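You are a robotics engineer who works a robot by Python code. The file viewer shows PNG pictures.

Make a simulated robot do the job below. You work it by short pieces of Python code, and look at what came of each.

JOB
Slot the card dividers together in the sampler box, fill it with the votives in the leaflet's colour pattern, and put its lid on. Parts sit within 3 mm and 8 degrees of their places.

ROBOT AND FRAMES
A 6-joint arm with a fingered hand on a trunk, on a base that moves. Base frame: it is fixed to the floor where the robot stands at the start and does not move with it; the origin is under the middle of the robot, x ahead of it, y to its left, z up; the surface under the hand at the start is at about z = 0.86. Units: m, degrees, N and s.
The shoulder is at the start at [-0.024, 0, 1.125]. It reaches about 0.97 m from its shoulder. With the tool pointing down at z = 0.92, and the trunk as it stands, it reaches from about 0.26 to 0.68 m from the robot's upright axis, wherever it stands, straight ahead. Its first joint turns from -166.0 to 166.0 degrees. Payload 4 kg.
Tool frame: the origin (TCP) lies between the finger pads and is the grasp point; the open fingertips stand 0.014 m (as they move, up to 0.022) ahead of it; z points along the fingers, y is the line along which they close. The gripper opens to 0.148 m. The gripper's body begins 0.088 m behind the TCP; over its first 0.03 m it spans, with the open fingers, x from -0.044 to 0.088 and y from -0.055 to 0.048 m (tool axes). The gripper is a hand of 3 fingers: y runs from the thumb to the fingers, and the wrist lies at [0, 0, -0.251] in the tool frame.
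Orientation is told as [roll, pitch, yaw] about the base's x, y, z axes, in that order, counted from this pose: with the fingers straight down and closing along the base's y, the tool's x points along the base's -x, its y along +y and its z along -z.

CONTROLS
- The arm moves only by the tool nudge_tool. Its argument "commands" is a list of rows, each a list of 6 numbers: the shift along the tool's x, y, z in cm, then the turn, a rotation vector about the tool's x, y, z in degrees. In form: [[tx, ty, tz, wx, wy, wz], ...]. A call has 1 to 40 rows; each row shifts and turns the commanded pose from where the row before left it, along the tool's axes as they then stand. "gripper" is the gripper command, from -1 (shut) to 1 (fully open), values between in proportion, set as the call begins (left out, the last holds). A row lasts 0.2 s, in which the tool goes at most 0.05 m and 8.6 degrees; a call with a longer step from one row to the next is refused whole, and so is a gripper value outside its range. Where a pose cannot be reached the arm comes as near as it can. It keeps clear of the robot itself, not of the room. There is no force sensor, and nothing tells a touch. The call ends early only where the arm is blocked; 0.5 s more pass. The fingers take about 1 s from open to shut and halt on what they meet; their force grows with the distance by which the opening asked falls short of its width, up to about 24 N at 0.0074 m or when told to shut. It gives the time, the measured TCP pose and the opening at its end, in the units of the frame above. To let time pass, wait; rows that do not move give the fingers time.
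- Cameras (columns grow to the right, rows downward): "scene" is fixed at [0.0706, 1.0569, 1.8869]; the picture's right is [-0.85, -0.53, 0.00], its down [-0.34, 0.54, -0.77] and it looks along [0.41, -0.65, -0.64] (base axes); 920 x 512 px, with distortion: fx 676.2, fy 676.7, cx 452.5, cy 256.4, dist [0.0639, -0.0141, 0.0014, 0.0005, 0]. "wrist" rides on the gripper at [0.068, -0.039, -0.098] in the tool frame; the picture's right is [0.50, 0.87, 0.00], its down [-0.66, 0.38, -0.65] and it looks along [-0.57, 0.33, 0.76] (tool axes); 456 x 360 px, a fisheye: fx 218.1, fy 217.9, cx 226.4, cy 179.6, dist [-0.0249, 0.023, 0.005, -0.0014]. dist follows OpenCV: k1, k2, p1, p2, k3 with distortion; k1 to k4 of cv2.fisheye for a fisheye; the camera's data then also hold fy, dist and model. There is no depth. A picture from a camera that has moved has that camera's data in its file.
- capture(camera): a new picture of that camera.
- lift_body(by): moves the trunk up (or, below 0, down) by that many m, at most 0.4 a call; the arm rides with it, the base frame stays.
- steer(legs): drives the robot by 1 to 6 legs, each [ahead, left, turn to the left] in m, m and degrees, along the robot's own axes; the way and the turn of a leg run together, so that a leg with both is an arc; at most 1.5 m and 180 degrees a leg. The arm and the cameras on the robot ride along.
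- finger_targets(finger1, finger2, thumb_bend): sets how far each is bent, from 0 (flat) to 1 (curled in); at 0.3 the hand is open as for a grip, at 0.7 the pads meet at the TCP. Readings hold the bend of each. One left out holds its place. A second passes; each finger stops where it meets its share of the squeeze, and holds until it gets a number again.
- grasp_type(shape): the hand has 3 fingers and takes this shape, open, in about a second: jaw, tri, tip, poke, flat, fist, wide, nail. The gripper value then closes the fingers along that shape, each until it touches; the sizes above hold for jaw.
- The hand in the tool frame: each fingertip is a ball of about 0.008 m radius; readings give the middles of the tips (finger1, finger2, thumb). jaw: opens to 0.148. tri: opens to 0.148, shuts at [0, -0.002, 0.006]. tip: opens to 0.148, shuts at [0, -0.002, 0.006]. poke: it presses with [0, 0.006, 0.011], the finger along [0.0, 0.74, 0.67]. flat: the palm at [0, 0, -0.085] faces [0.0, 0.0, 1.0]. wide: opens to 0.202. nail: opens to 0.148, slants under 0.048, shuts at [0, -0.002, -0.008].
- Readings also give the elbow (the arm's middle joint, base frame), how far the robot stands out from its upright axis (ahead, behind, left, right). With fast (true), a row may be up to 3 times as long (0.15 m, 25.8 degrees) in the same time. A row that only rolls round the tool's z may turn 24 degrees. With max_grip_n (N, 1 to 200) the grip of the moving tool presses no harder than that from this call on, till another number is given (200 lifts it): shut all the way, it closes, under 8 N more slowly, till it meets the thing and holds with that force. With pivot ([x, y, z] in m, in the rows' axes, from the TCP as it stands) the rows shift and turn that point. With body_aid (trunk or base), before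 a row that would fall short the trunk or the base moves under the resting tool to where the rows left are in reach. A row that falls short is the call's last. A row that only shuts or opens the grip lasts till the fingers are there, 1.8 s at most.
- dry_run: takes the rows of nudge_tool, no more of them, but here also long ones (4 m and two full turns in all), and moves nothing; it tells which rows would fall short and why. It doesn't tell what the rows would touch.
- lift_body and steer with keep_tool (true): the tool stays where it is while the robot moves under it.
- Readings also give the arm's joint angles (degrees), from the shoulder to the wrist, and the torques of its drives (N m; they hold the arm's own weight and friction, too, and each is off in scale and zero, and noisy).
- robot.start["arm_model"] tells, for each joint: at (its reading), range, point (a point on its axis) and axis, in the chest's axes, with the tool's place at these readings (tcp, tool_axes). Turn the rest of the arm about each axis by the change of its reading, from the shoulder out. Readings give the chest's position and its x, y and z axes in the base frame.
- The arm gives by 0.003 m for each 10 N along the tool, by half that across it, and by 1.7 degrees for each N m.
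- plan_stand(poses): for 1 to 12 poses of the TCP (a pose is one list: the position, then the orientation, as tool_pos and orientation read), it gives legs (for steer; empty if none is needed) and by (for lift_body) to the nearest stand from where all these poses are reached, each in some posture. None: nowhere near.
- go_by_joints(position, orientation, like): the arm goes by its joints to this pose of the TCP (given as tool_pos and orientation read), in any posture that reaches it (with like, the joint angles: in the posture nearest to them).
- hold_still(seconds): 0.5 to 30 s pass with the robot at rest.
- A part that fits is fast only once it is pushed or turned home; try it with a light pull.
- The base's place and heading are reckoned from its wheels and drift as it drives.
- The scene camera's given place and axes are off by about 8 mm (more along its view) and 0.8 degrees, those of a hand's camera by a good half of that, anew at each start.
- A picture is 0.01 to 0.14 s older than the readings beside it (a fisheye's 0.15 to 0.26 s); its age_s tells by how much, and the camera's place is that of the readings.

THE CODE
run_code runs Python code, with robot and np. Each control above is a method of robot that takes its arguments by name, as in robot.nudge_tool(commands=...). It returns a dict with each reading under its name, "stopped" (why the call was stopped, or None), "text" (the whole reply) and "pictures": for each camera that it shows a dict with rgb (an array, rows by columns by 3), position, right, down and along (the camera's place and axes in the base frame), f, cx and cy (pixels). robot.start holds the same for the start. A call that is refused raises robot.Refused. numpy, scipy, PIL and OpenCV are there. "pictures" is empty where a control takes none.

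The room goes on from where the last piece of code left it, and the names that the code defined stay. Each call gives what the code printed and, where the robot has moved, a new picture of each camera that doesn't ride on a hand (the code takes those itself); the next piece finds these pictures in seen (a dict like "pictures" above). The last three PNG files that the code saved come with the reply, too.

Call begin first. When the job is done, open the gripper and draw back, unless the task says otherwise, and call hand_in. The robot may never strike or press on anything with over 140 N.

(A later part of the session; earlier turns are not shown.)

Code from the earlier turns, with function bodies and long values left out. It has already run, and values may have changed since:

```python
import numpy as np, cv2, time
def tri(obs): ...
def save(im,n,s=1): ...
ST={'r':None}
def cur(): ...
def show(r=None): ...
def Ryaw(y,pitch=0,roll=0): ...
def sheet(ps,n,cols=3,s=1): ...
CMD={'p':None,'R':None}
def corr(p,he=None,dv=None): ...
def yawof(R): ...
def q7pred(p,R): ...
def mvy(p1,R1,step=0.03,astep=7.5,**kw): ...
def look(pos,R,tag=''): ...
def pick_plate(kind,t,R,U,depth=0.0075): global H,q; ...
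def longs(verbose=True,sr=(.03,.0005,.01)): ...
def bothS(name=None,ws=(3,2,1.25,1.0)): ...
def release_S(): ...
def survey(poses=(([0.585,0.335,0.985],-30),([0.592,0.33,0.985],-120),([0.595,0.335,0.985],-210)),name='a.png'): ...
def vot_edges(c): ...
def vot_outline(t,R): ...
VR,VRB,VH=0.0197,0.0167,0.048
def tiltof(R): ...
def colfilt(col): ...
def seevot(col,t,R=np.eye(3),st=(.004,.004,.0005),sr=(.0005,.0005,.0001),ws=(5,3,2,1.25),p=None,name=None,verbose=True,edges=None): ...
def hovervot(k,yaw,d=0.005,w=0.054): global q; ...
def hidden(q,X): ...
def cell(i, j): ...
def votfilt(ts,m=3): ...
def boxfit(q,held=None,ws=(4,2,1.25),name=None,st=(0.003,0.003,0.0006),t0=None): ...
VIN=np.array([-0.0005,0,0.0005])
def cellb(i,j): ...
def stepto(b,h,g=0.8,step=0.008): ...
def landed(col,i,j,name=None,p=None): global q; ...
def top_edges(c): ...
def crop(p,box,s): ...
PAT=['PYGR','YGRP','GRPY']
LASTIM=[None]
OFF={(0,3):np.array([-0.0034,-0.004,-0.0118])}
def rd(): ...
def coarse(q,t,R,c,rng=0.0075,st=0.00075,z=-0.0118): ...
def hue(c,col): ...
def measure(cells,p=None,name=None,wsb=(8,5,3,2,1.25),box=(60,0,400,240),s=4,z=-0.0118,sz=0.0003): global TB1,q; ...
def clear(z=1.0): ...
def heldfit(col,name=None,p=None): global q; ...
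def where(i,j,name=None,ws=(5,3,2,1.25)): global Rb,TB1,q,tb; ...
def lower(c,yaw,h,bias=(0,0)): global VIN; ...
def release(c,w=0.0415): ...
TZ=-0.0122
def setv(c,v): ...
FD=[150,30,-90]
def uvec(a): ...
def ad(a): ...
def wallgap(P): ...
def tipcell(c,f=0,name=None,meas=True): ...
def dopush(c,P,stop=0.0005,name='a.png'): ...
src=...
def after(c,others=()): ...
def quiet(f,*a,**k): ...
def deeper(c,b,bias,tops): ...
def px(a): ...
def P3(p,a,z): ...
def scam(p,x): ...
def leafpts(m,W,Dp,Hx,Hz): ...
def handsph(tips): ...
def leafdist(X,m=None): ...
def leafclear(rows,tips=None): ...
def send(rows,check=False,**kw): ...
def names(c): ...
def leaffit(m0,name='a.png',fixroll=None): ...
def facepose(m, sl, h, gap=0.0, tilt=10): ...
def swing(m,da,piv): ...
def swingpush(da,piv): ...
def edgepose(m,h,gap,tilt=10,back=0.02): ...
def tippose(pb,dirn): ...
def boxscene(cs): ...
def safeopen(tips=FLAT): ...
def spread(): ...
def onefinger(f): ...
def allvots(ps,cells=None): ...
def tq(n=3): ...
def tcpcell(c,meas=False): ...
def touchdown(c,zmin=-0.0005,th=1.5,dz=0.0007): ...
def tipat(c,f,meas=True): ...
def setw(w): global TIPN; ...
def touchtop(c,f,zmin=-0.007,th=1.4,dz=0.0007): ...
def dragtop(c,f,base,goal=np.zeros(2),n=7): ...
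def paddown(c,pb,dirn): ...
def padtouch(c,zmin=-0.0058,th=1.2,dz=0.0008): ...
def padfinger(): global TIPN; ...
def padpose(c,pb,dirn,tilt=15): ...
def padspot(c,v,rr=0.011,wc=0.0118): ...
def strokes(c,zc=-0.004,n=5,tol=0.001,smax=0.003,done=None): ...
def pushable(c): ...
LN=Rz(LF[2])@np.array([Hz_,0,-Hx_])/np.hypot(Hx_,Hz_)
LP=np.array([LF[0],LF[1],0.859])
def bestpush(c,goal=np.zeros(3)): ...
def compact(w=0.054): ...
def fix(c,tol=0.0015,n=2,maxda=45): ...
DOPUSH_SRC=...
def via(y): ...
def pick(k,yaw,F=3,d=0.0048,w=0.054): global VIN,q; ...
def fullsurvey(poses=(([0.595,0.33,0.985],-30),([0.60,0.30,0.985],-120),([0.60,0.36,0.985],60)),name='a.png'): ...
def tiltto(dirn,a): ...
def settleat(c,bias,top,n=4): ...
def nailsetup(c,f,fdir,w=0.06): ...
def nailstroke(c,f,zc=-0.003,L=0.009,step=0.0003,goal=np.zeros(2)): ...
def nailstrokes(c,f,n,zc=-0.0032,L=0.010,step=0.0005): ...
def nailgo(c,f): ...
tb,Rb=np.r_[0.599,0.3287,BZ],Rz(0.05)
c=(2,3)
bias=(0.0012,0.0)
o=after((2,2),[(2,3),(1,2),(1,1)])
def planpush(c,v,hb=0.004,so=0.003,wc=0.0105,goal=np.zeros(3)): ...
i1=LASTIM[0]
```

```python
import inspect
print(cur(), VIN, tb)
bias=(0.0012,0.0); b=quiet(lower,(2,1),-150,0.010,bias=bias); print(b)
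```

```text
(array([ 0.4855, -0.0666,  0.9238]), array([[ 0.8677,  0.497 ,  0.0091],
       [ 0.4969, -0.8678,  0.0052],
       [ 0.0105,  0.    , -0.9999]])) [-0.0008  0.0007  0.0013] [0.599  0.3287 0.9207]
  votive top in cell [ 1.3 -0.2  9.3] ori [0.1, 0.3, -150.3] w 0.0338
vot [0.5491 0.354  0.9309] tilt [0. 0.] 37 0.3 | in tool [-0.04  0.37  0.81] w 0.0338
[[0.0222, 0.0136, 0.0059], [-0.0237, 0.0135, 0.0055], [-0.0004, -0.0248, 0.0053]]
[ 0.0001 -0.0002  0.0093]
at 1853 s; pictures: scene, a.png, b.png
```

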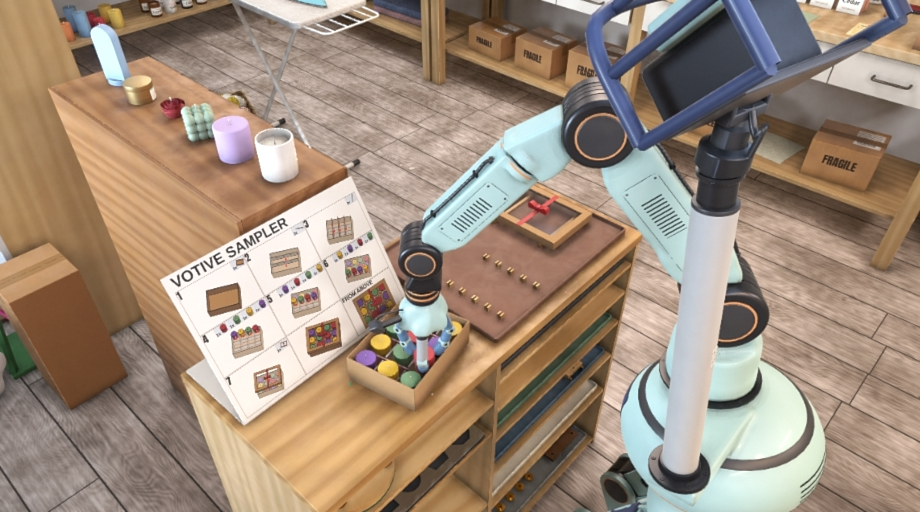

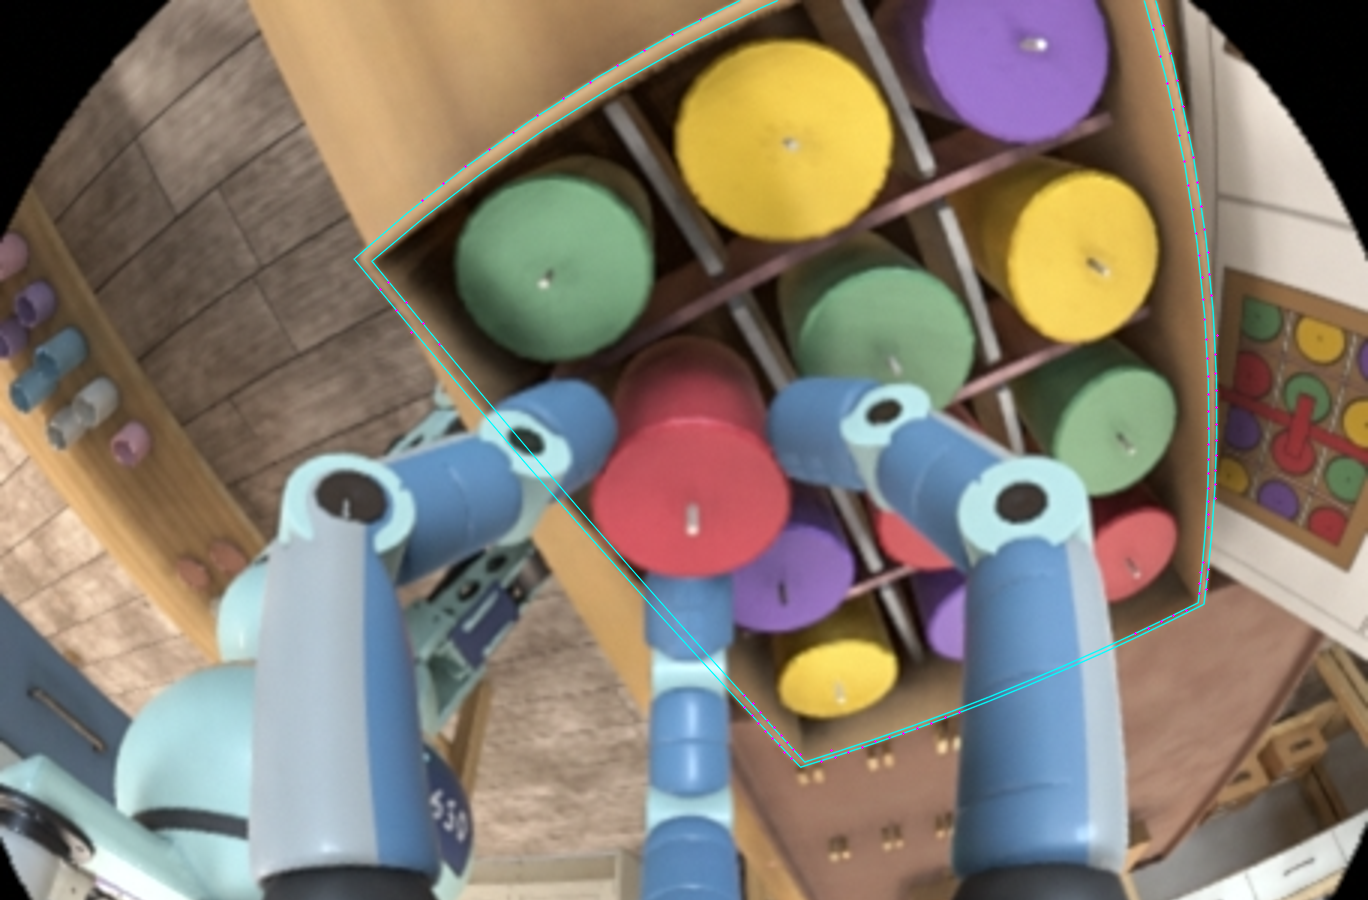

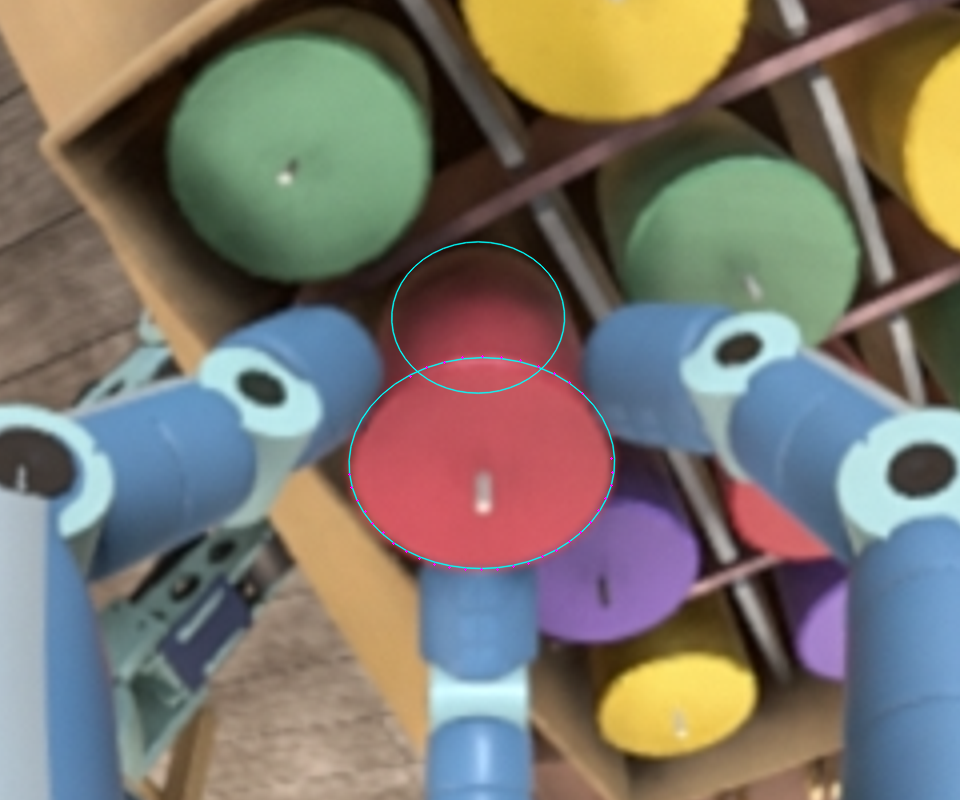

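```python
b=settleat((2,1),bias,0.0058-VIN[2]); print(b)
v=release((2,1),w=0.041); print(v)
o=after((2,1),[(2,0),(2,2),(1,1),(1,0),(1,2)]); print(o)
```

```text
box [0.5974 0.3287 0.9212] [-0.   -0.01 -0.02] 110 0.15 [0.1  0.11 0.11 0.05 0.06 0.08]
  votive top in cell [ 1.3 -0.2  9.2] ori [0.1, 0.3, -150.3] w 0.0338
box [0.5977 0.3284 0.921 ] [-0.03  0.   -0.08] 106 0.13 [0.1  0.11 0.1  0.05 0.06 0.07]
  votive top in cell [ 1.2 -0.2  5.6] ori [0.1, 0.3, -150.3] w 0.0335
box [0.5977 0.3284 0.921 ] [-0.03  0.   -0.07] 109 0.13 [0.1  0.1  0.1  0.05 0.06 0.07]
  votive top in cell [ 1.2 -0.2  5.6] ori [0.1, 0.3, -150.3] w 0.0335
box [0.5982 0.3293 0.9207] [-0.02  0.   -0.02] 108 0.19 [0.1  0.1  0.11 0.05 0.06 0.08]
  votive top in cell [0.7 0.7 4.5] ori [0.1, 0.3, -150.3] w 0.0338
[-17.7, -5.87] [0.61, 0.6, 0.61]
[-0.0005  0.0007  0.0045]
box [0.5982 0.3293 0.9207] [-0.02  0.   -0.01] 114 0.17 [0.1  0.1  0.1  0.05 0.06 0.08]
   R (2, 1) [ -1.5  -0.7 -12.2] |1.6| 35 0.3
t 1858.9 pos [0.5504, 0.3556, 0.9267] ori [0.1, 0.3, -150.3] w 0.0397 bend [0.59, 0.59, 0.59] q [-36.4, 27.0, 0.0, 106.9, -7.2, 39.7, 90.6]
[-0.0015 -0.0007 -0.0122]
box [0.5978 0.3282 0.9201] [-0.01  0.   -0.09] 138 0.21 [0.1  0.14 0.16 0.05 0.06 0.1 ]
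   R (2, 1) [ -1.6  -0.7 -12.2] |1.7| 45 0.36
   G (2, 0) [ -1.2  -0.7 -12.3] |1.4| 48 0.22
   P (2, 2) [  1.5   0.3 -12.2] |1.5| 29 0.33
   G (1, 1) [ -0.5  -0.7 -12.1] |0.8| 46 0.15
   Y (1, 0) [  0.   -0.8 -12.1] |0.8| 48 0.16
   R (1, 2) [ -0.7   0.1 -12.2] |0.7| 13 0.21
{(2, 1): array([-0.0016, -0.0007, -0.0122]), (2, 0): array([-0.0012, -0.0007, -0.0123]), (2, 2): array([ 0.0015,  0.0003, -0.0122]), (1, 1): array([-0.0005, -0.0007, -0.0121]), (1, 0): array([ 0.    , -0.0008, -0.0121]), (1, 2): array([-0.0007,  0.0001, -0.0122])}
at 1862 s; pictures: scene, a.png, b.png
```

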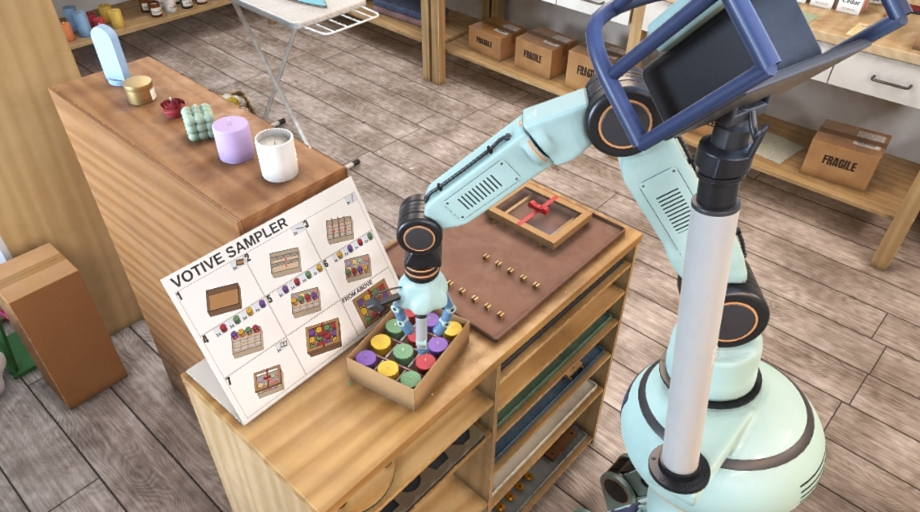

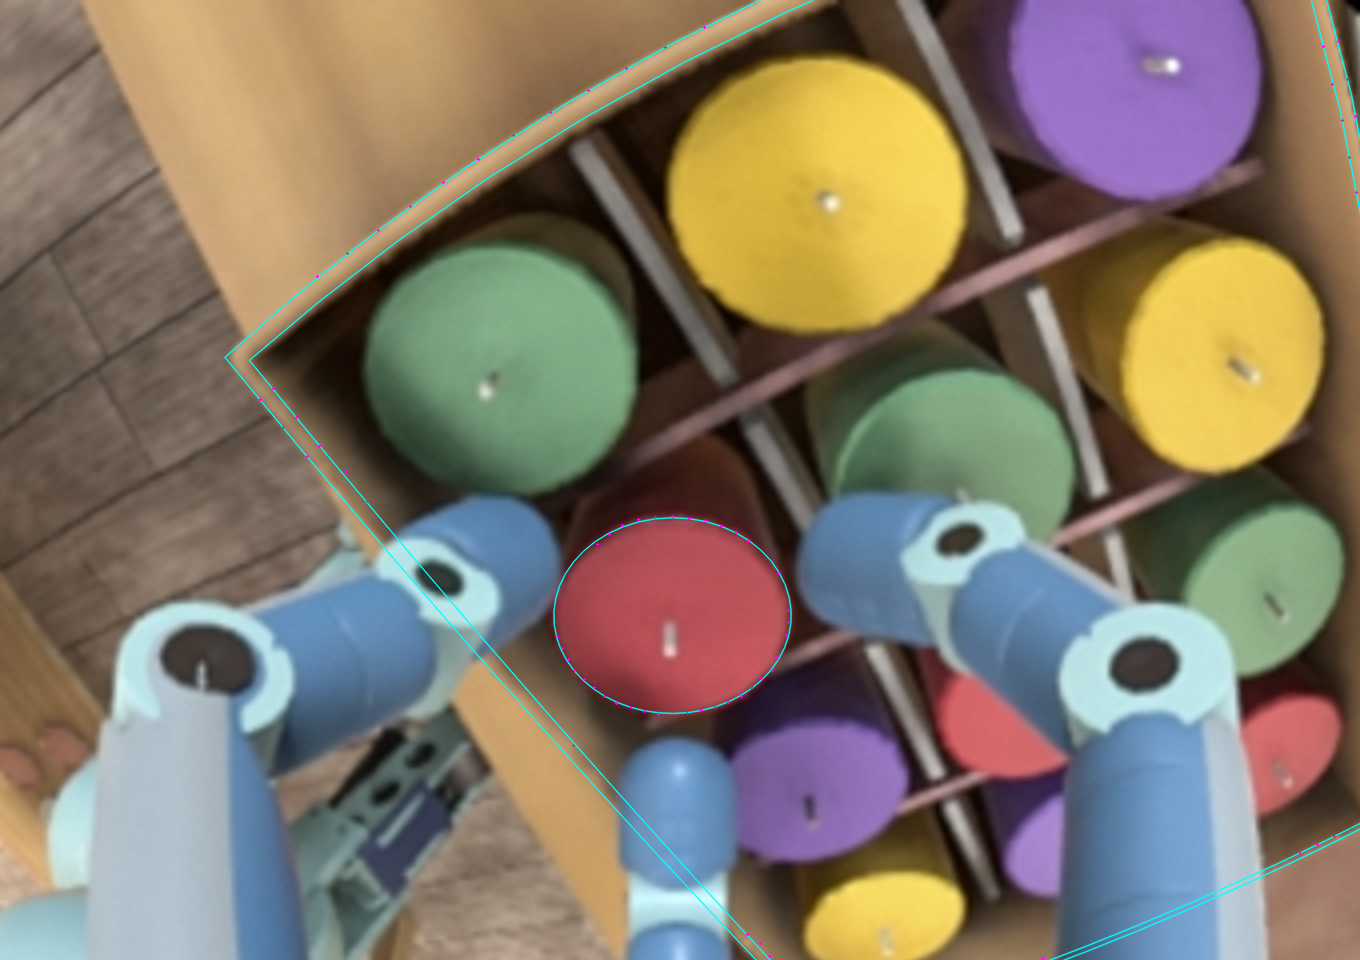

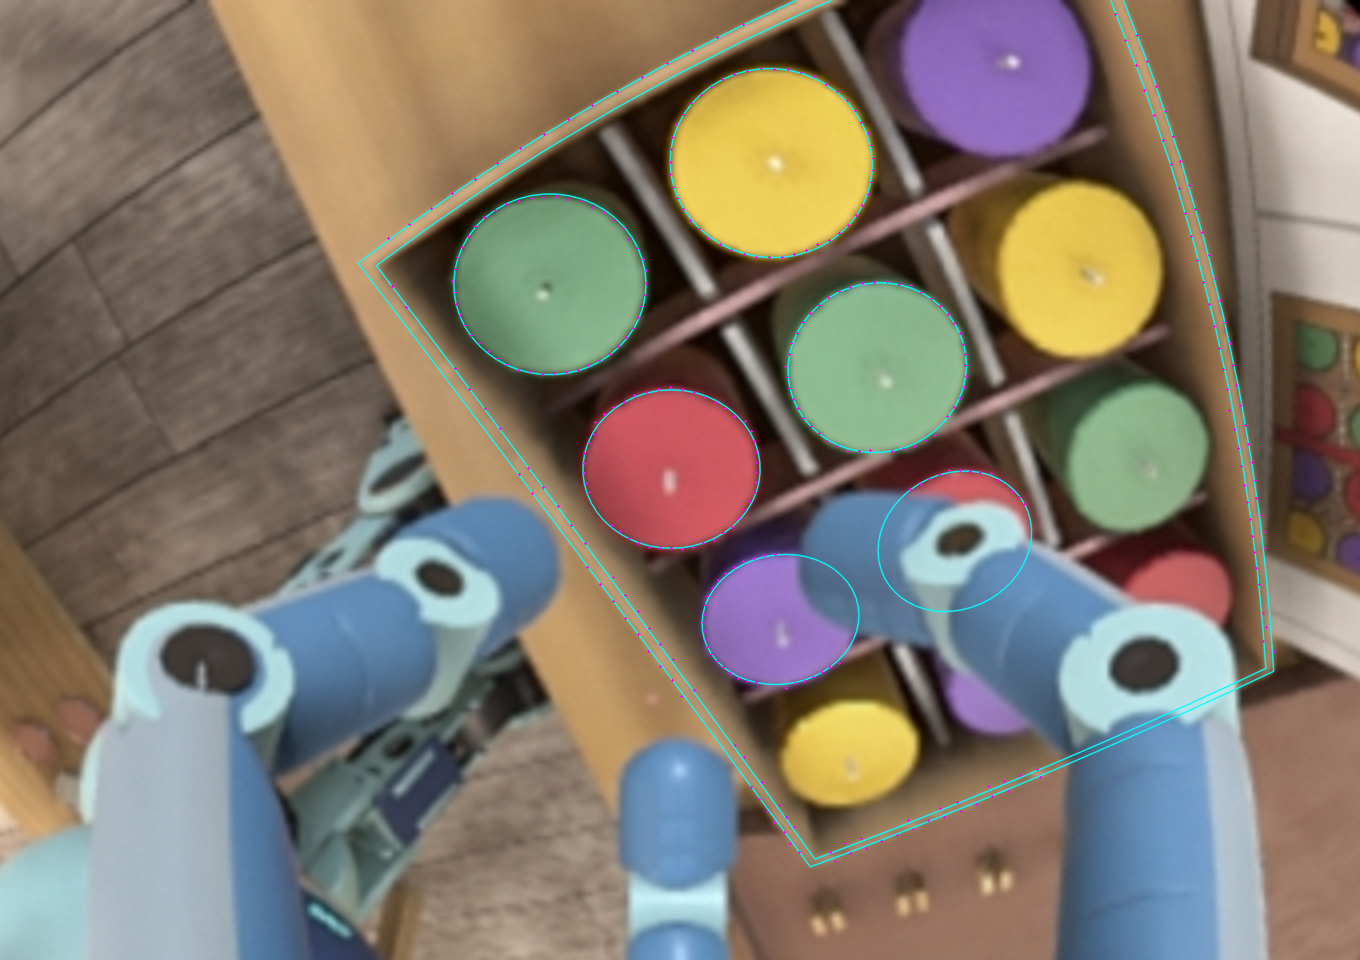

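```python
r=fullsurvey(); print(r)
print(cur(), ST['opening'] if 'opening' in ST else ST.keys())
```

```text
0.0561, -0.0142],
       [ 0.0003, -0.1119, -0.0136]]), 'base': [0.1275, 0.1475, -11.1], 'q': [-32.5, 25.2, 0.0, 97.8, -5.5, 50.1, -35.2], 'cmd': (array([0.595, 0.33 , 0.985]), array([[-0.866,  0.5  , -0.   ],
       [ 0.5  ,  0.866, -0.   ],
       [ 0.   ,  0.   , -1.   ]])), 'tp_read': array([0.5938, 0.3325, 0.9829]), 'fused': True, 'fl': array([[[0.0002, 0.    , 0.8091],
        [0.0951, 0.    , 0.2743],
        [0.7024, 0.    , 0.714 ],
        ...,
        [0.0953, 0.0842, 0.8928],
        [0.8091, 0.023 , 1.6068],
        [0.9881, 0.0954, 1.0836]],

       [[0.    , 0.    , 0.1793],
        [0.0114, 0.0002, 0.6416],
        [0.0839, 0.0001, 0.1677],
        ...,
        [0.0118, 0.7144, 0.1185],
        [0.1793, 0.2628, 0.3583],
        [0.8091, 0.714 , 0.8319]],

       [[0.    , 0.0114, 0.023 ],
        [0.0001, 0.0838, 0.1675],
        [0.0004, 0.0229, 0.0231],
        ...,
        [0.0838, 0.9539, 0.168 ],
        [0.023 , 0.7478, 0.6419],
        [0.0956, 0.1795, 0.1793]],

       ...,

       [[0.0116, 0.023 , 0.0232],
        [0.0842, 0.1677, 0.1677],
        [0.1906, 0.1066, 0.1064],
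        ...,
        [0.0229, 0.    , 0.    ],
        [0.0838, 0.    , 0.    ],
        [0.0114, 0.    , 0.    ]],

       [[0.0954, 0.0954, 0.1907],
        [0.0232, 0.0232, 0.0232],
        [0.1907, 0.0954, 0.0114],
        ...,
        [0.2514, 0.    , 0.    ],
        [0.6303, 0.    , 0.    ],
        [0.084 , 0.    , 0.    ]],

       [[0.7977, 0.7977, 1.595 ],
        [0.1904, 0.1904, 0.1906],
        [0.7143, 0.7027, 0.0005],
        ...,
        [0.7251, 0.    , 0.    ],
        [0.179 , 0.    , 0.    ],
        [0.0116, 0.    , 0.    ]]], shape=(360, 456, 3))}, {'position': array([0.5975, 0.3809, 1.0832]), 'right': array([ 1.    , -0.003 ,  0.0056]), 'down': array([-0.0059, -0.7557,  0.6549]), 'along': array([ 0.0023, -0.6549, -0.7557]), 'f': 218.1, 'cx': 226.4, 'cy': 179.6, 'fy': 217.9, 'dist': array([-0.0249,  0.023 ,  0.005 , -0.0014]), 'model': 'fisheye', 'age_s': 0.194, 'rgb': array([[[0, 1, 0],
        [1, 1, 1],
        [0, 0, 1],
        ...,
        [1, 1, 0],
        [0, 0, 0],
        [1, 0, 0]],

       [[1, 1, 1],
        [1, 1, 1],
        [2, 1, 2],
        ...,
        [0, 0, 0],
        [0, 0, 0],
        [0, 0, 1]],

       [[0, 0, 0],
        [0, 0, 0],
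        [1, 0, 0],
        ...,
        [0, 0, 0],
        [0, 0, 0],
        [0, 1, 1]],

       ...,

       [[0, 0, 0],
        [0, 0, 0],
        [0, 0, 0],
        ...,
        [0, 0, 0],
        [0, 0, 0],
        [1, 0, 0]],

       [[0, 0, 0],
        [0, 0, 0],
        [1, 1, 1],
        ...,
        [1, 1, 1],
        [2, 2, 2],
        [0, 0, 0]],

       [[0, 0, 0],
        [0, 0, 0],
        [0, 0, 0],
        ...,
        [0, 0, 0],
        [0, 0, 0],
        [0, 0, 0]]], shape=(360, 456, 3), dtype=uint8), 'tp': array([0.5981, 0.3022, 0.9843]), 'tR': array([[ 0.5024,  0.8646,  0.0055],
       [ 0.8646, -0.5024, -0.0018],
       [ 0.0012,  0.0056, -1.    ]]), 'tag': 'S', 'tips': array([[ 0.0976,  0.0557, -0.0141],
       [-0.0981,  0.0561, -0.0142],
       [ 0.0003, -0.1119, -0.0136]]), 'base': [0.1275, 0.1475, -11.1], 'q': [-29.1, 24.4, 0.0, 98.7, -5.1, 50.1, 51.1], 'cmd': (array([0.6  , 0.3  , 0.985]), array([[ 0.5  ,  0.866, -0.   ],
       [ 0.866, -0.5  , -0.   ],
       [ 0.   , -0.   , -1.   ]])), 'tp_read': array([0.5981, 0.3022, 0.9845]), 'fused': True, 'fl': array([[[0.202 , 0.9995, 0.2023],
        [0.8205, 0.9044, 0.9158],
        [0.2748, 0.1909, 1.0721],
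        ...,
        [0.7027, 0.7024, 0.    ],
        [0.1904, 0.0951, 0.0114],
        [0.7977, 0.0005, 0.0955]],

       [[0.7984, 0.8933, 0.7984],
        [0.9654, 0.8817, 0.9654],
        [1.4282, 0.7141, 1.428 ],
        ...,
        [0.084 , 0.0842, 0.0002],
        [0.0227, 0.023 , 0.0953],
        [0.0953, 0.0954, 0.7977]],

       [[0.2018, 0.1067, 0.2016],
        [0.2248, 0.1067, 0.1294],
        [0.9651, 0.0954, 0.1791],
        ...,
        [0.0002, 0.0957, 0.0003],
        [0.0001, 0.1904, 0.1067],
        [0.0002, 0.8089, 0.8928]],

       ...,

       [[0.    , 0.    , 0.    ],
        [0.0116, 0.0114, 0.0116],
        [0.1677, 0.0842, 0.1679],
        ...,
        [0.1904, 0.3803, 0.1064],
        [0.2854, 0.2017, 0.1788],
        [0.8203, 0.0228, 0.0227]],

       [[0.0002, 0.0002, 0.0002],
        [0.0838, 0.0838, 0.0838],
        [0.6414, 0.6301, 0.6528],
        ...,
        [0.7866, 0.8819, 0.7862],
        [1.3325, 1.3214, 1.3211],
        [0.2634, 0.1681, 0.1681]],

       [[0.    , 0.    , 0.    ],
        [0.0116, 0.0116, 0.0118],
        [0.179 , 0.179 , 0.2743],
        ...,
        [0.1067, 0.1181, 0.1067],
        [0.1793, 0.1793, 0.1792],
        [0.023 , 0.0228, 0.0228]]], shape=(360, 456, 3))}, {'position': array([0.5973, 0.2838, 1.0846]), 'right': array([-1.    ,  0.0053, -0.0062]), 'down': array([-0.0001,  0.7554,  0.6553]), 'along': array([ 0.0081,  0.6553, -0.7554]), 'f': 218.1, 'cx': 226.4, 'cy': 179.6, 'fy': 217.9, 'dist': array([-0.0249,  0.023 ,  0.005 , -0.0014]), 'model': 'fisheye', 'age_s': 0.183, 'rgb': array([[[0, 1, 0],
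        [1, 2, 1],
        [0, 0, 0],
        ...,
        [1, 0, 1],
        [1, 0, 1],
        [2, 0, 1]],

       [[0, 0, 0],
        [1, 1, 2],
        [0, 0, 0],
        ...,
        [1, 0, 1],
        [0, 0, 0],
        [0, 0, 0]],

       [[0, 0, 0],
        [0, 0, 0],
        [0, 0, 1],
        ...,
        [1, 0, 0],
        [1, 0, 1],
        [0, 0, 1]],

       ...,

       [[1, 1, 2],
        [0, 0, 0],
        [0, 0, 0],
        ...,
        [0, 0, 0],
        [0, 0, 1],
        [0, 0, 0]],

       [[0, 0, 0],
        [0, 0, 0],
        [0, 0, 0],
        ...,
        [0, 0, 1],
        [0, 0, 0],
        [0, 1, 0]],

       [[0, 0, 0],
        [0, 0, 0],
        [0, 0, 0],
        ...,
        [1, 1, 1],
        [0, 0, 0],
        [1, 0, 0]]], shape=(360, 456, 3), dtype=uint8), 'tp': array([0.598 , 0.3626, 0.9856]), 'tR': array([[-0.5044, -0.8635,  0.0064],
       [-0.8635,  0.5044,  0.0023],
       [-0.0052, -0.0043, -1.    ]]), 'tag': 'S', 'tips': array([[ 0.0976,  0.0557, -0.0141],
       [-0.0981,  0.0561, -0.0142],
       [ 0.0003, -0.1119, -0.0136]]), 'base': [0.1275, 0.1475, -11.1], 'q': [-35.3, 27.4, 0.0, 93.9, -5.6, 52.2, -122.5], 'cmd': (array([0.6  , 0.36 , 0.985]), array([[-0.5  , -0.866,  0.   ],
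       [-0.866,  0.5  ,  0.   ],
       [-0.   ,  0.   , -1.   ]])), 'tp_read': array([0.5984, 0.363 , 0.9864]), 'fused': True, 'fl': array([[[0.1067, 0.9995, 0.1181],
        [0.7864, 1.5841, 0.8703],
        [0.1065, 0.2018, 0.118 ],
        ...,
        [0.8821, 0.    , 0.9768],
        [0.9997, 0.    , 0.9046],
        [1.6906, 0.    , 0.8933]],

       [[0.0954, 0.202 , 0.1796],
        [0.7029, 0.7982, 1.3329],
        [0.1069, 0.1181, 0.2741],
        ...,
        [0.8091, 0.    , 0.7368],
        [0.2969, 0.    , 0.2858],
        [0.2138, 0.0002, 0.2138]],

       [[0.0227, 0.023 , 0.1294],
        [0.1679, 0.1681, 0.3467],
        [0.1178, 0.1178, 0.7478],
        ...,
        [0.7864, 0.0114, 0.1793],
        [0.7254, 0.0114, 0.8207],
        [0.1797, 0.0951, 0.9884]],

       ...,

       [[0.7025, 0.7975, 1.5   ],
        [0.0955, 0.0957, 0.1908],
        [0.084 , 0.0003, 0.0842],
        ...,
        [0.084 , 0.0954, 0.2629],
        [0.0003, 0.0118, 0.6305],
        [0.0002, 0.0951, 0.084 ]],

       [[0.0951, 0.0953, 0.1904],
        [0.0114, 0.0114, 0.0228],
        [0.0002, 0.    , 0.0003],
        ...,
        [0.0953, 0.1908, 0.8206],
        [0.0228, 0.0956, 0.1791],
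        [0.0953, 0.7025, 0.0116]],

       [[0.0002, 0.0002, 0.0005],
        [0.    , 0.    , 0.0001],
        [0.    , 0.    , 0.    ],
        ...,
        [0.7027, 0.8089, 0.8929],
        [0.1904, 0.1067, 0.1069],
        [0.7977, 0.0955, 0.0003]]], shape=(360, 456, 3))}]
(array([0.5984, 0.363 , 0.9864]), array([[-0.5045, -0.8634,  0.0072],
       [-0.8634,  0.5045,  0.0019],
       [-0.0052, -0.0052, -1.    ]])) dict_keys(['r'])
at 1879 s; pictures: scene, a.png
```

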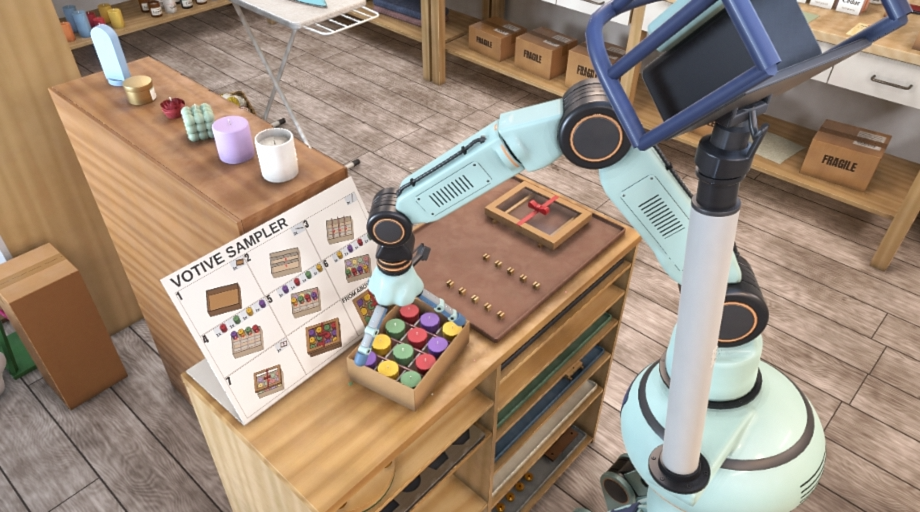

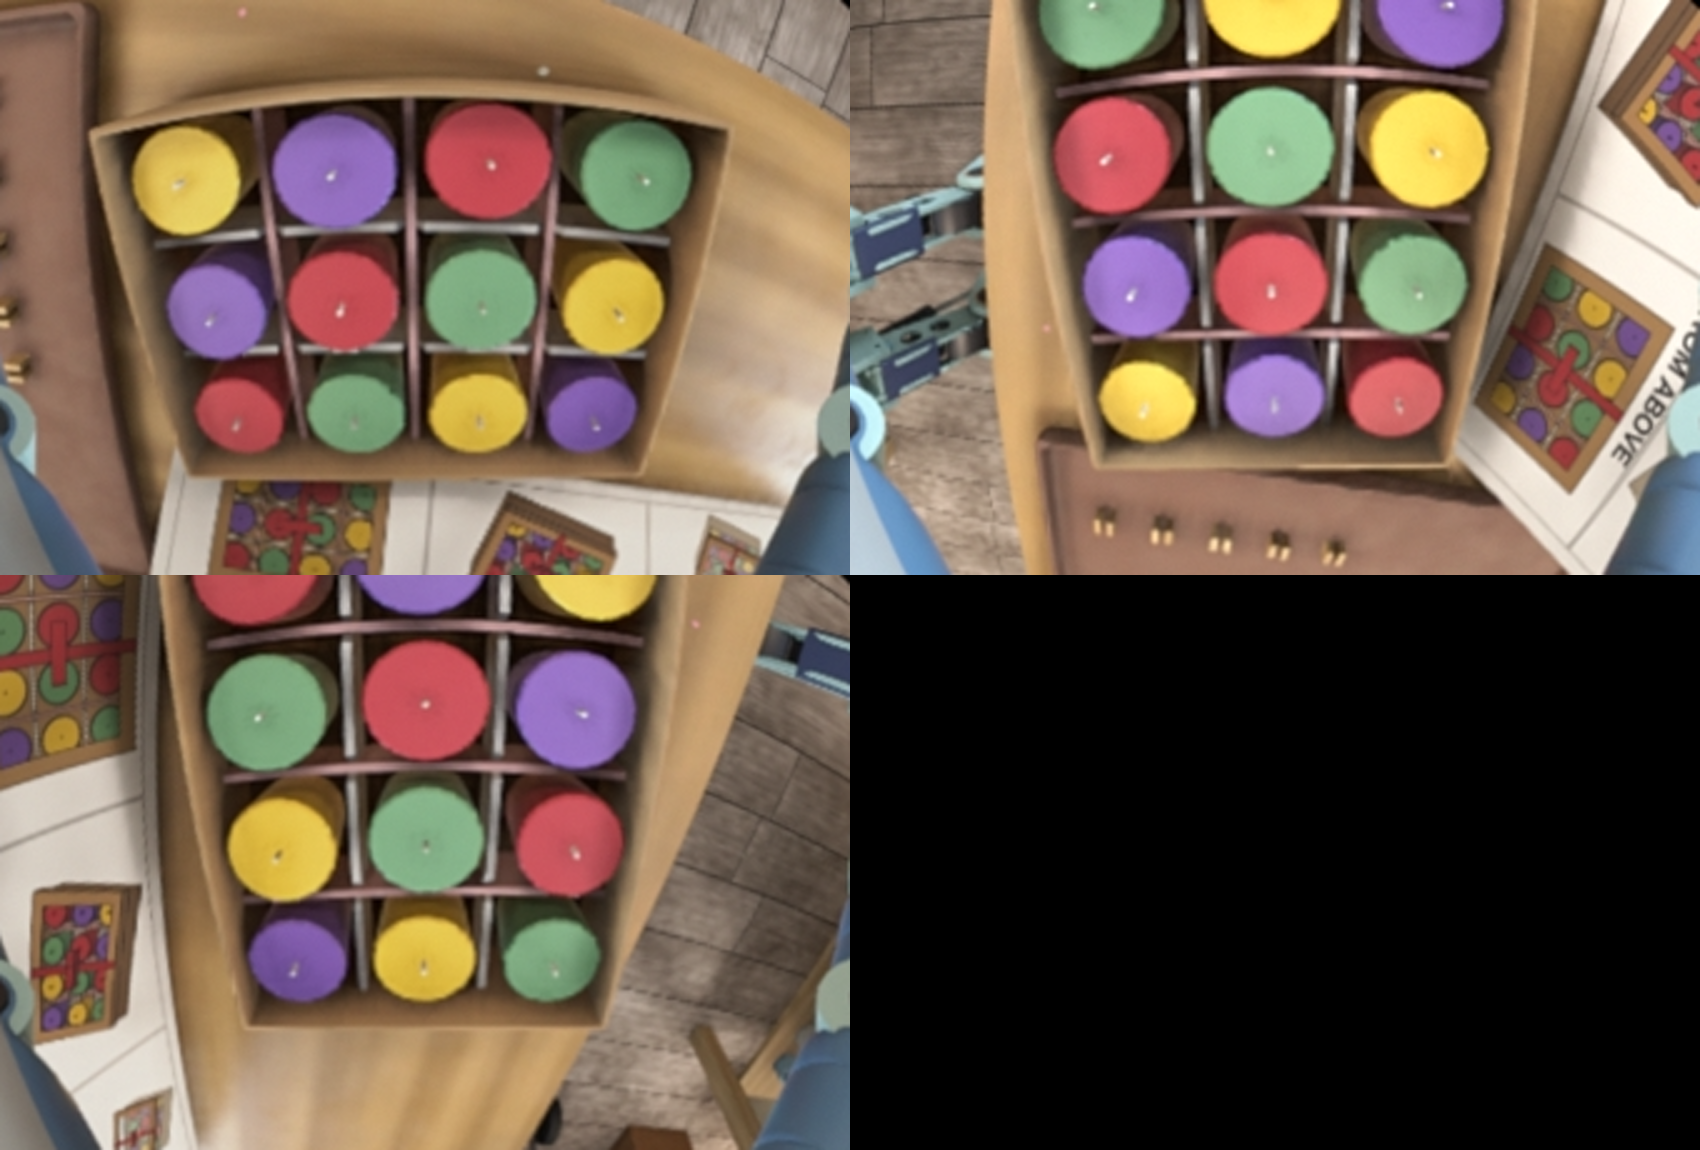

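```python
FS=r
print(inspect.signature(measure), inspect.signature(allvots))
for k in sorted(OFF): print(k, PAT[k[0]][k[1]], (np.array(OFF[k])*1000).round(1), round(float(np.hypot(*OFF[k][:2])*1000),1))
print(ST['r'].keys())
```

```text
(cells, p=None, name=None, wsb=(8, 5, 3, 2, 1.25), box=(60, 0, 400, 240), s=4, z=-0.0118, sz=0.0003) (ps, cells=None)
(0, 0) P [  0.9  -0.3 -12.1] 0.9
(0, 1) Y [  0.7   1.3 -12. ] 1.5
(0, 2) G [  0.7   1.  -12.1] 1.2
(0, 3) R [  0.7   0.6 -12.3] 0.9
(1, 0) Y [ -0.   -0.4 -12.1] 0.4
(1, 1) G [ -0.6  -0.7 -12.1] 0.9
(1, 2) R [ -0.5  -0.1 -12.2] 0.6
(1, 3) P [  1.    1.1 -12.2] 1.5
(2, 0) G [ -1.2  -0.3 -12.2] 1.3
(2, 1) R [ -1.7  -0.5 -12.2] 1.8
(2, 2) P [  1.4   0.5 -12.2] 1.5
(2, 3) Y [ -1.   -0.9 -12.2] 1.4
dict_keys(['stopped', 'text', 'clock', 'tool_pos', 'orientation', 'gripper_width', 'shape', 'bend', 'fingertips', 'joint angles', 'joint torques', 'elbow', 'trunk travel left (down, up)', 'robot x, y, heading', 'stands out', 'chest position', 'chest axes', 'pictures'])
at 1879 s; pictures: none, as the robot has not moved
```

```python
compact(0.054)
clear(1.03)
mvy([0.57,0.20,1.03],Ryaw(-30))
mvy([0.57,-0.1,1.03],Ryaw(-60))
spread()
LV=[]
for pos,yaw in [([0.575,-0.205,0.99],-41),([0.575,-0.205,0.99],-131),([0.575,-0.205,0.99],-221+0)]:
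    print(q7pred(np.array(pos),yaw) if False else '', end='')
p=look([0.56,-0.205,1.0],Ryaw(-41),'L'); LV.append(p)
p=look([0.575,-0.205,1.0],Ryaw(-131),'L'); LV.append(p)
show()
sheet(LV,'a.png',cols=2,s=2)
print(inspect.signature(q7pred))
```

```text
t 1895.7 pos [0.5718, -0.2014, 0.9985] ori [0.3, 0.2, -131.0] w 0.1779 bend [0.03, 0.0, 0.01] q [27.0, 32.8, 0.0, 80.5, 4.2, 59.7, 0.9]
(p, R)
at 1896 s; pictures: scene, a.png
```

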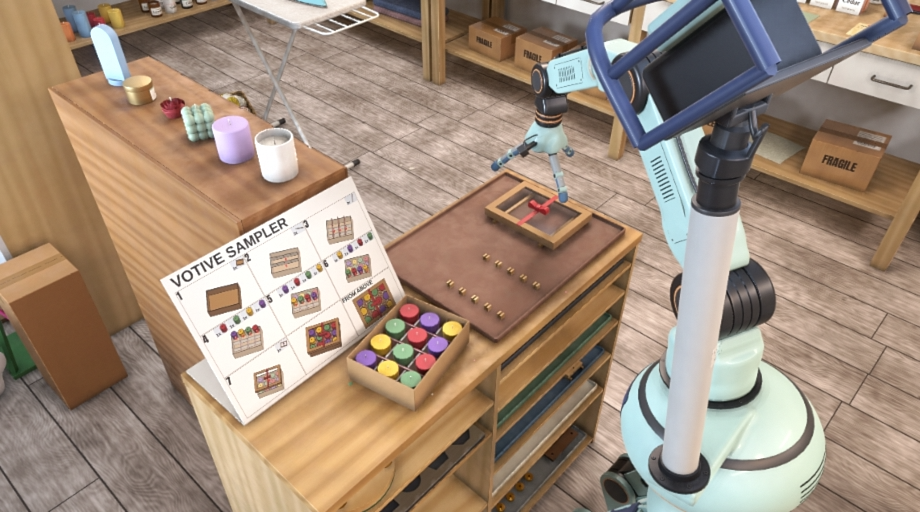

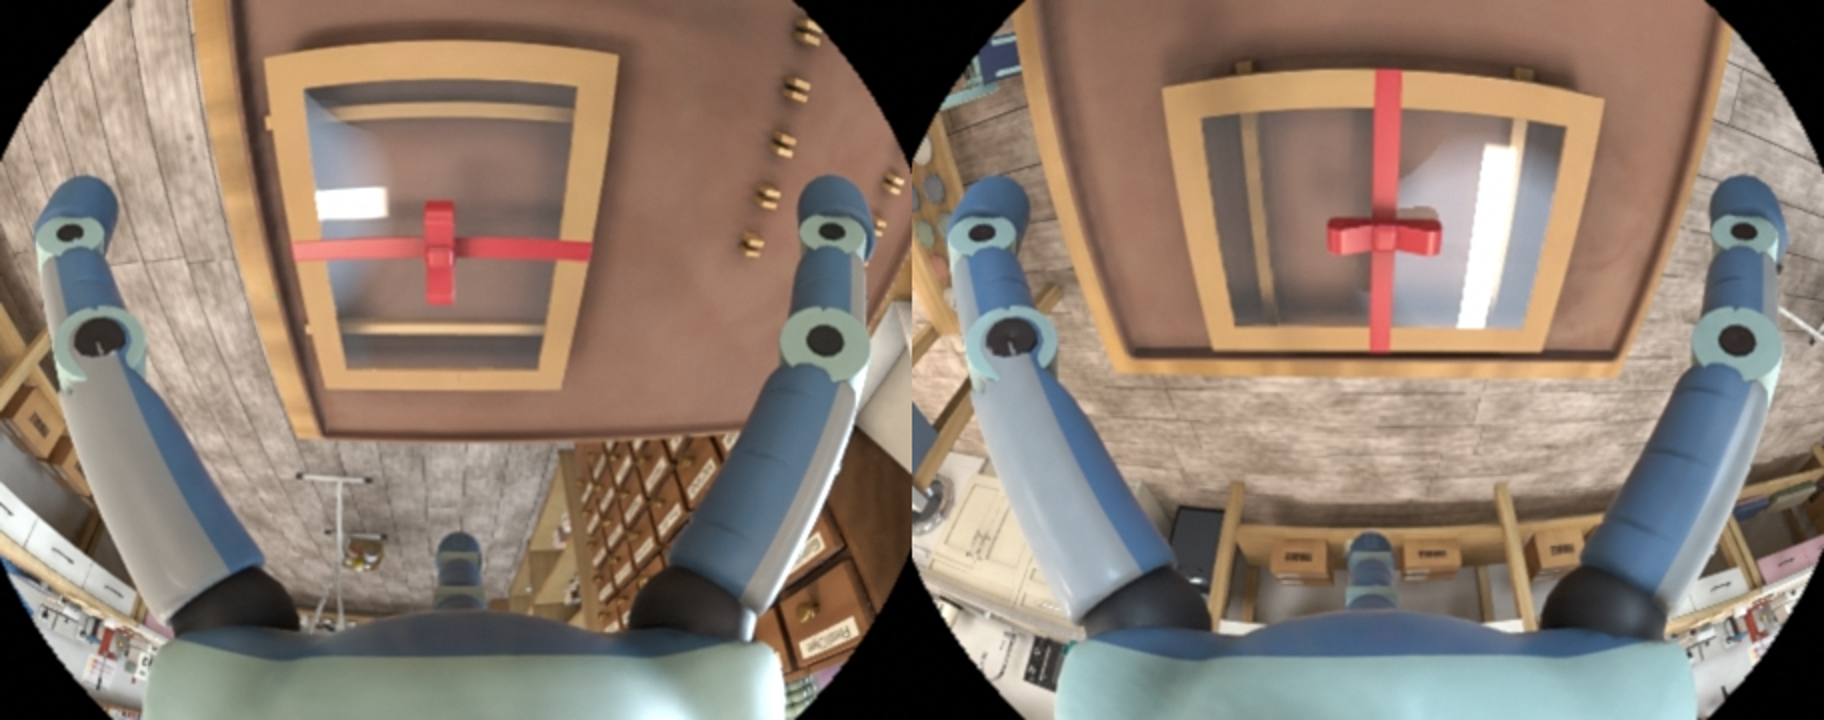

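```python
p=look([0.575,-0.205,0.95],Ryaw(-131),'L'); LV.append(p)
p=look([0.60,-0.08,0.95],Ryaw(-131),'L'); LV.append(p)
p=look([0.575,-0.205,0.96],Ryaw(-221),'L'); LV.append(p)
show()
p=look([0.50,-0.19,0.95],Ryaw(-41),'L'); LV.append(p)
show()
from PIL import Image
ims=[np.array(Image.fromarray(x['rgb'][0:260,60:400]).resize((340*8//3,260*8//3),Image.BICUBIC)) for x in LV[2:]]
Image.fromarray(np.vstack([np.hstack(ims[:2]),np.hstack(ims[2:])])).save('a.png')
```

```text
t 1902.6 pos [0.5711, -0.2029, 0.9562] ori [-0.5, 0.2, 139.2] w 0.1779 bend [0.03, 0.0, 0.01] q [27.0, 35.9, 0.0, 82.1, 4.8, 55.1, 90.2]
t 1908.8 pos [0.4975, -0.1868, 0.9463] ori [0.4, -0.1, -41.0] w 0.1779 bend [0.03, 0.0, 0.01] q [30.6, 28.3, 0.0, 99.2, 5.9, 46.0, -94.5]
at 1909 s; pictures: scene, a.png
```

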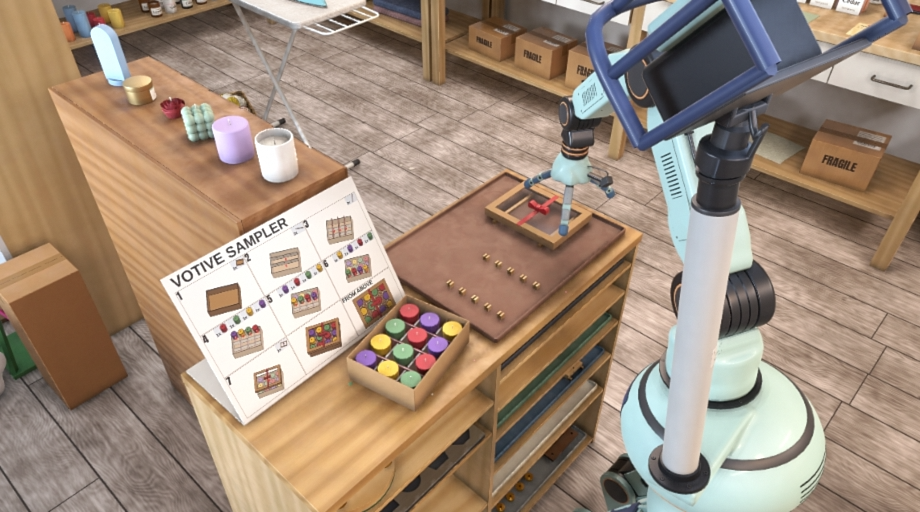

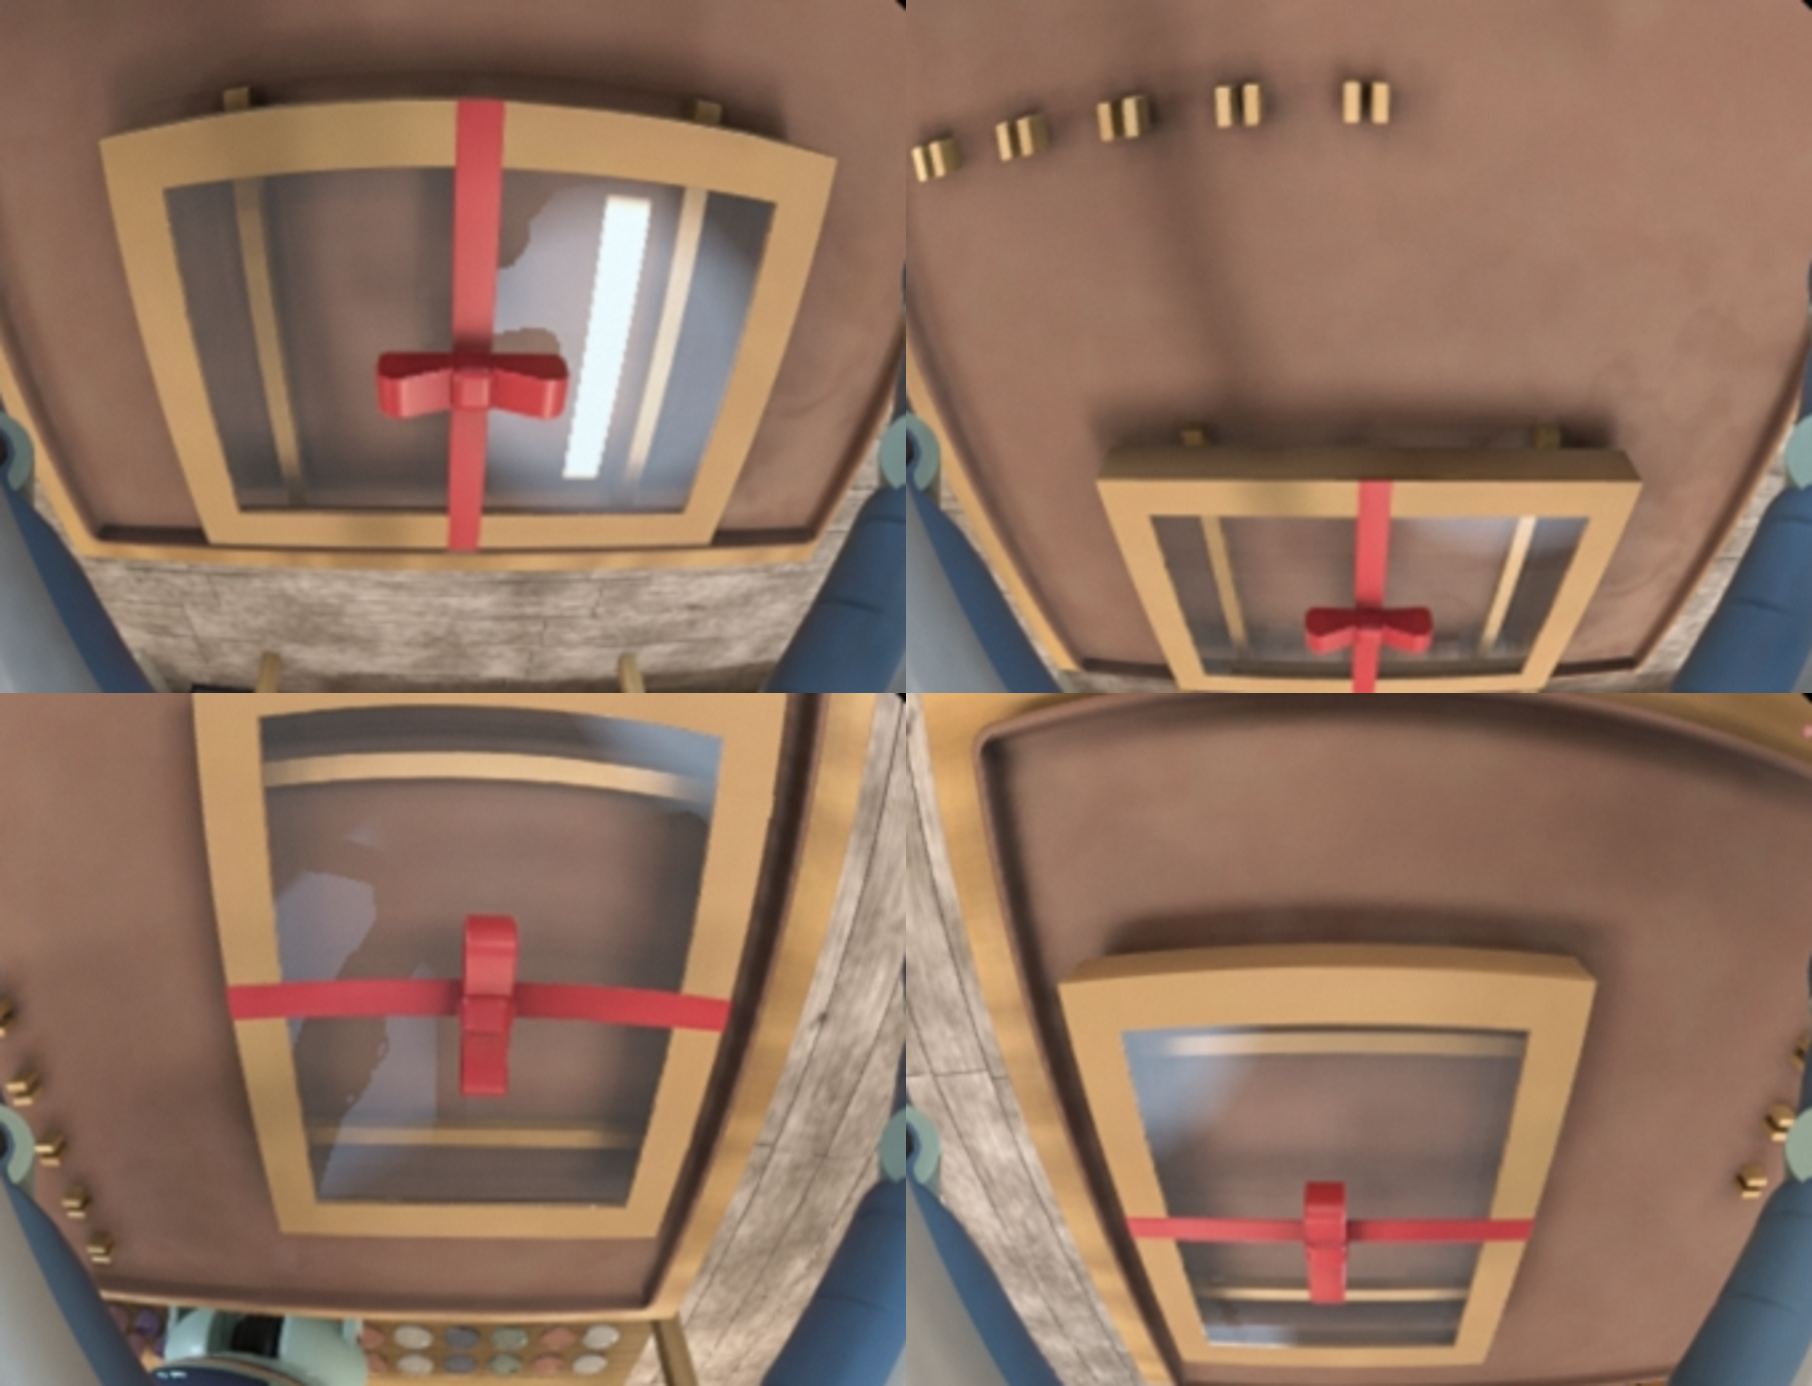

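```python
from scipy.optimize import least_squares
from scipy.ndimage import map_coordinates, gaussian_filter
def U(x,y): return np.array([(x+0.5)*3/8-0.5+60,(y+0.5)*3/8-0.5])
print(type(corr(LV[2])), 'fused' in LV[2])
LC=[corr(x) for x in LV]
print(LC[2]['position'],LV[2]['position'])
print('near-left(+y,-x)', tri([(LC[2],U(100,142)),(LC[3],U(191,480)),(LC[5],U(690,288)),(LC[4],U(281,539))]))
print('far-left(+y,+x)', tri([(LC[2],U(836,158)),(LC[3],U(735,483)),(LC[5],U(577,669))]))
print('near-right', tri([(LC[2],U(209,543)),(LC[5],U(152,292)),(LC[4],U(655,544))]))
print('far-right', tri([(LC[2],U(711,543)),(LC[5],U(277,667))]))
print('skirt bottom near-left', tri([(LC[3],U(207,450)),(LC[5],U(671,264))]))
```

```text
<class 'dict'> True
[ 0.5857 -0.125   1.0494] [ 0.5865 -0.1259  1.0478]
near-left(+y,-x) (array([ 0.4904, -0.1149,  0.8949]), [[0.1, -1.1], [0.1, 0.2], [-0.8, -0.2], [0.1, 0.4]])
far-left(+y,+x) (array([ 0.6948, -0.1569,  0.8956]), [[-0.9, -0.5], [0.6, 0.2], [-0.1, 0.1]])
near-right (array([ 0.4585, -0.2712,  0.8958]), [[0.5, -0.6], [-0.5, 0.1], [-0.1, 0.6]])
far-right (array([ 0.6649, -0.3146,  0.8948]), [[-0.1, -0.4], [-0.2, 0.3]])
skirt bottom near-left (array([ 0.4905, -0.1144,  0.8765]), [[-0.6, -0.3], [-0.6, 0.6]])
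at 1909 s; pictures: none, as the robot has not moved
```

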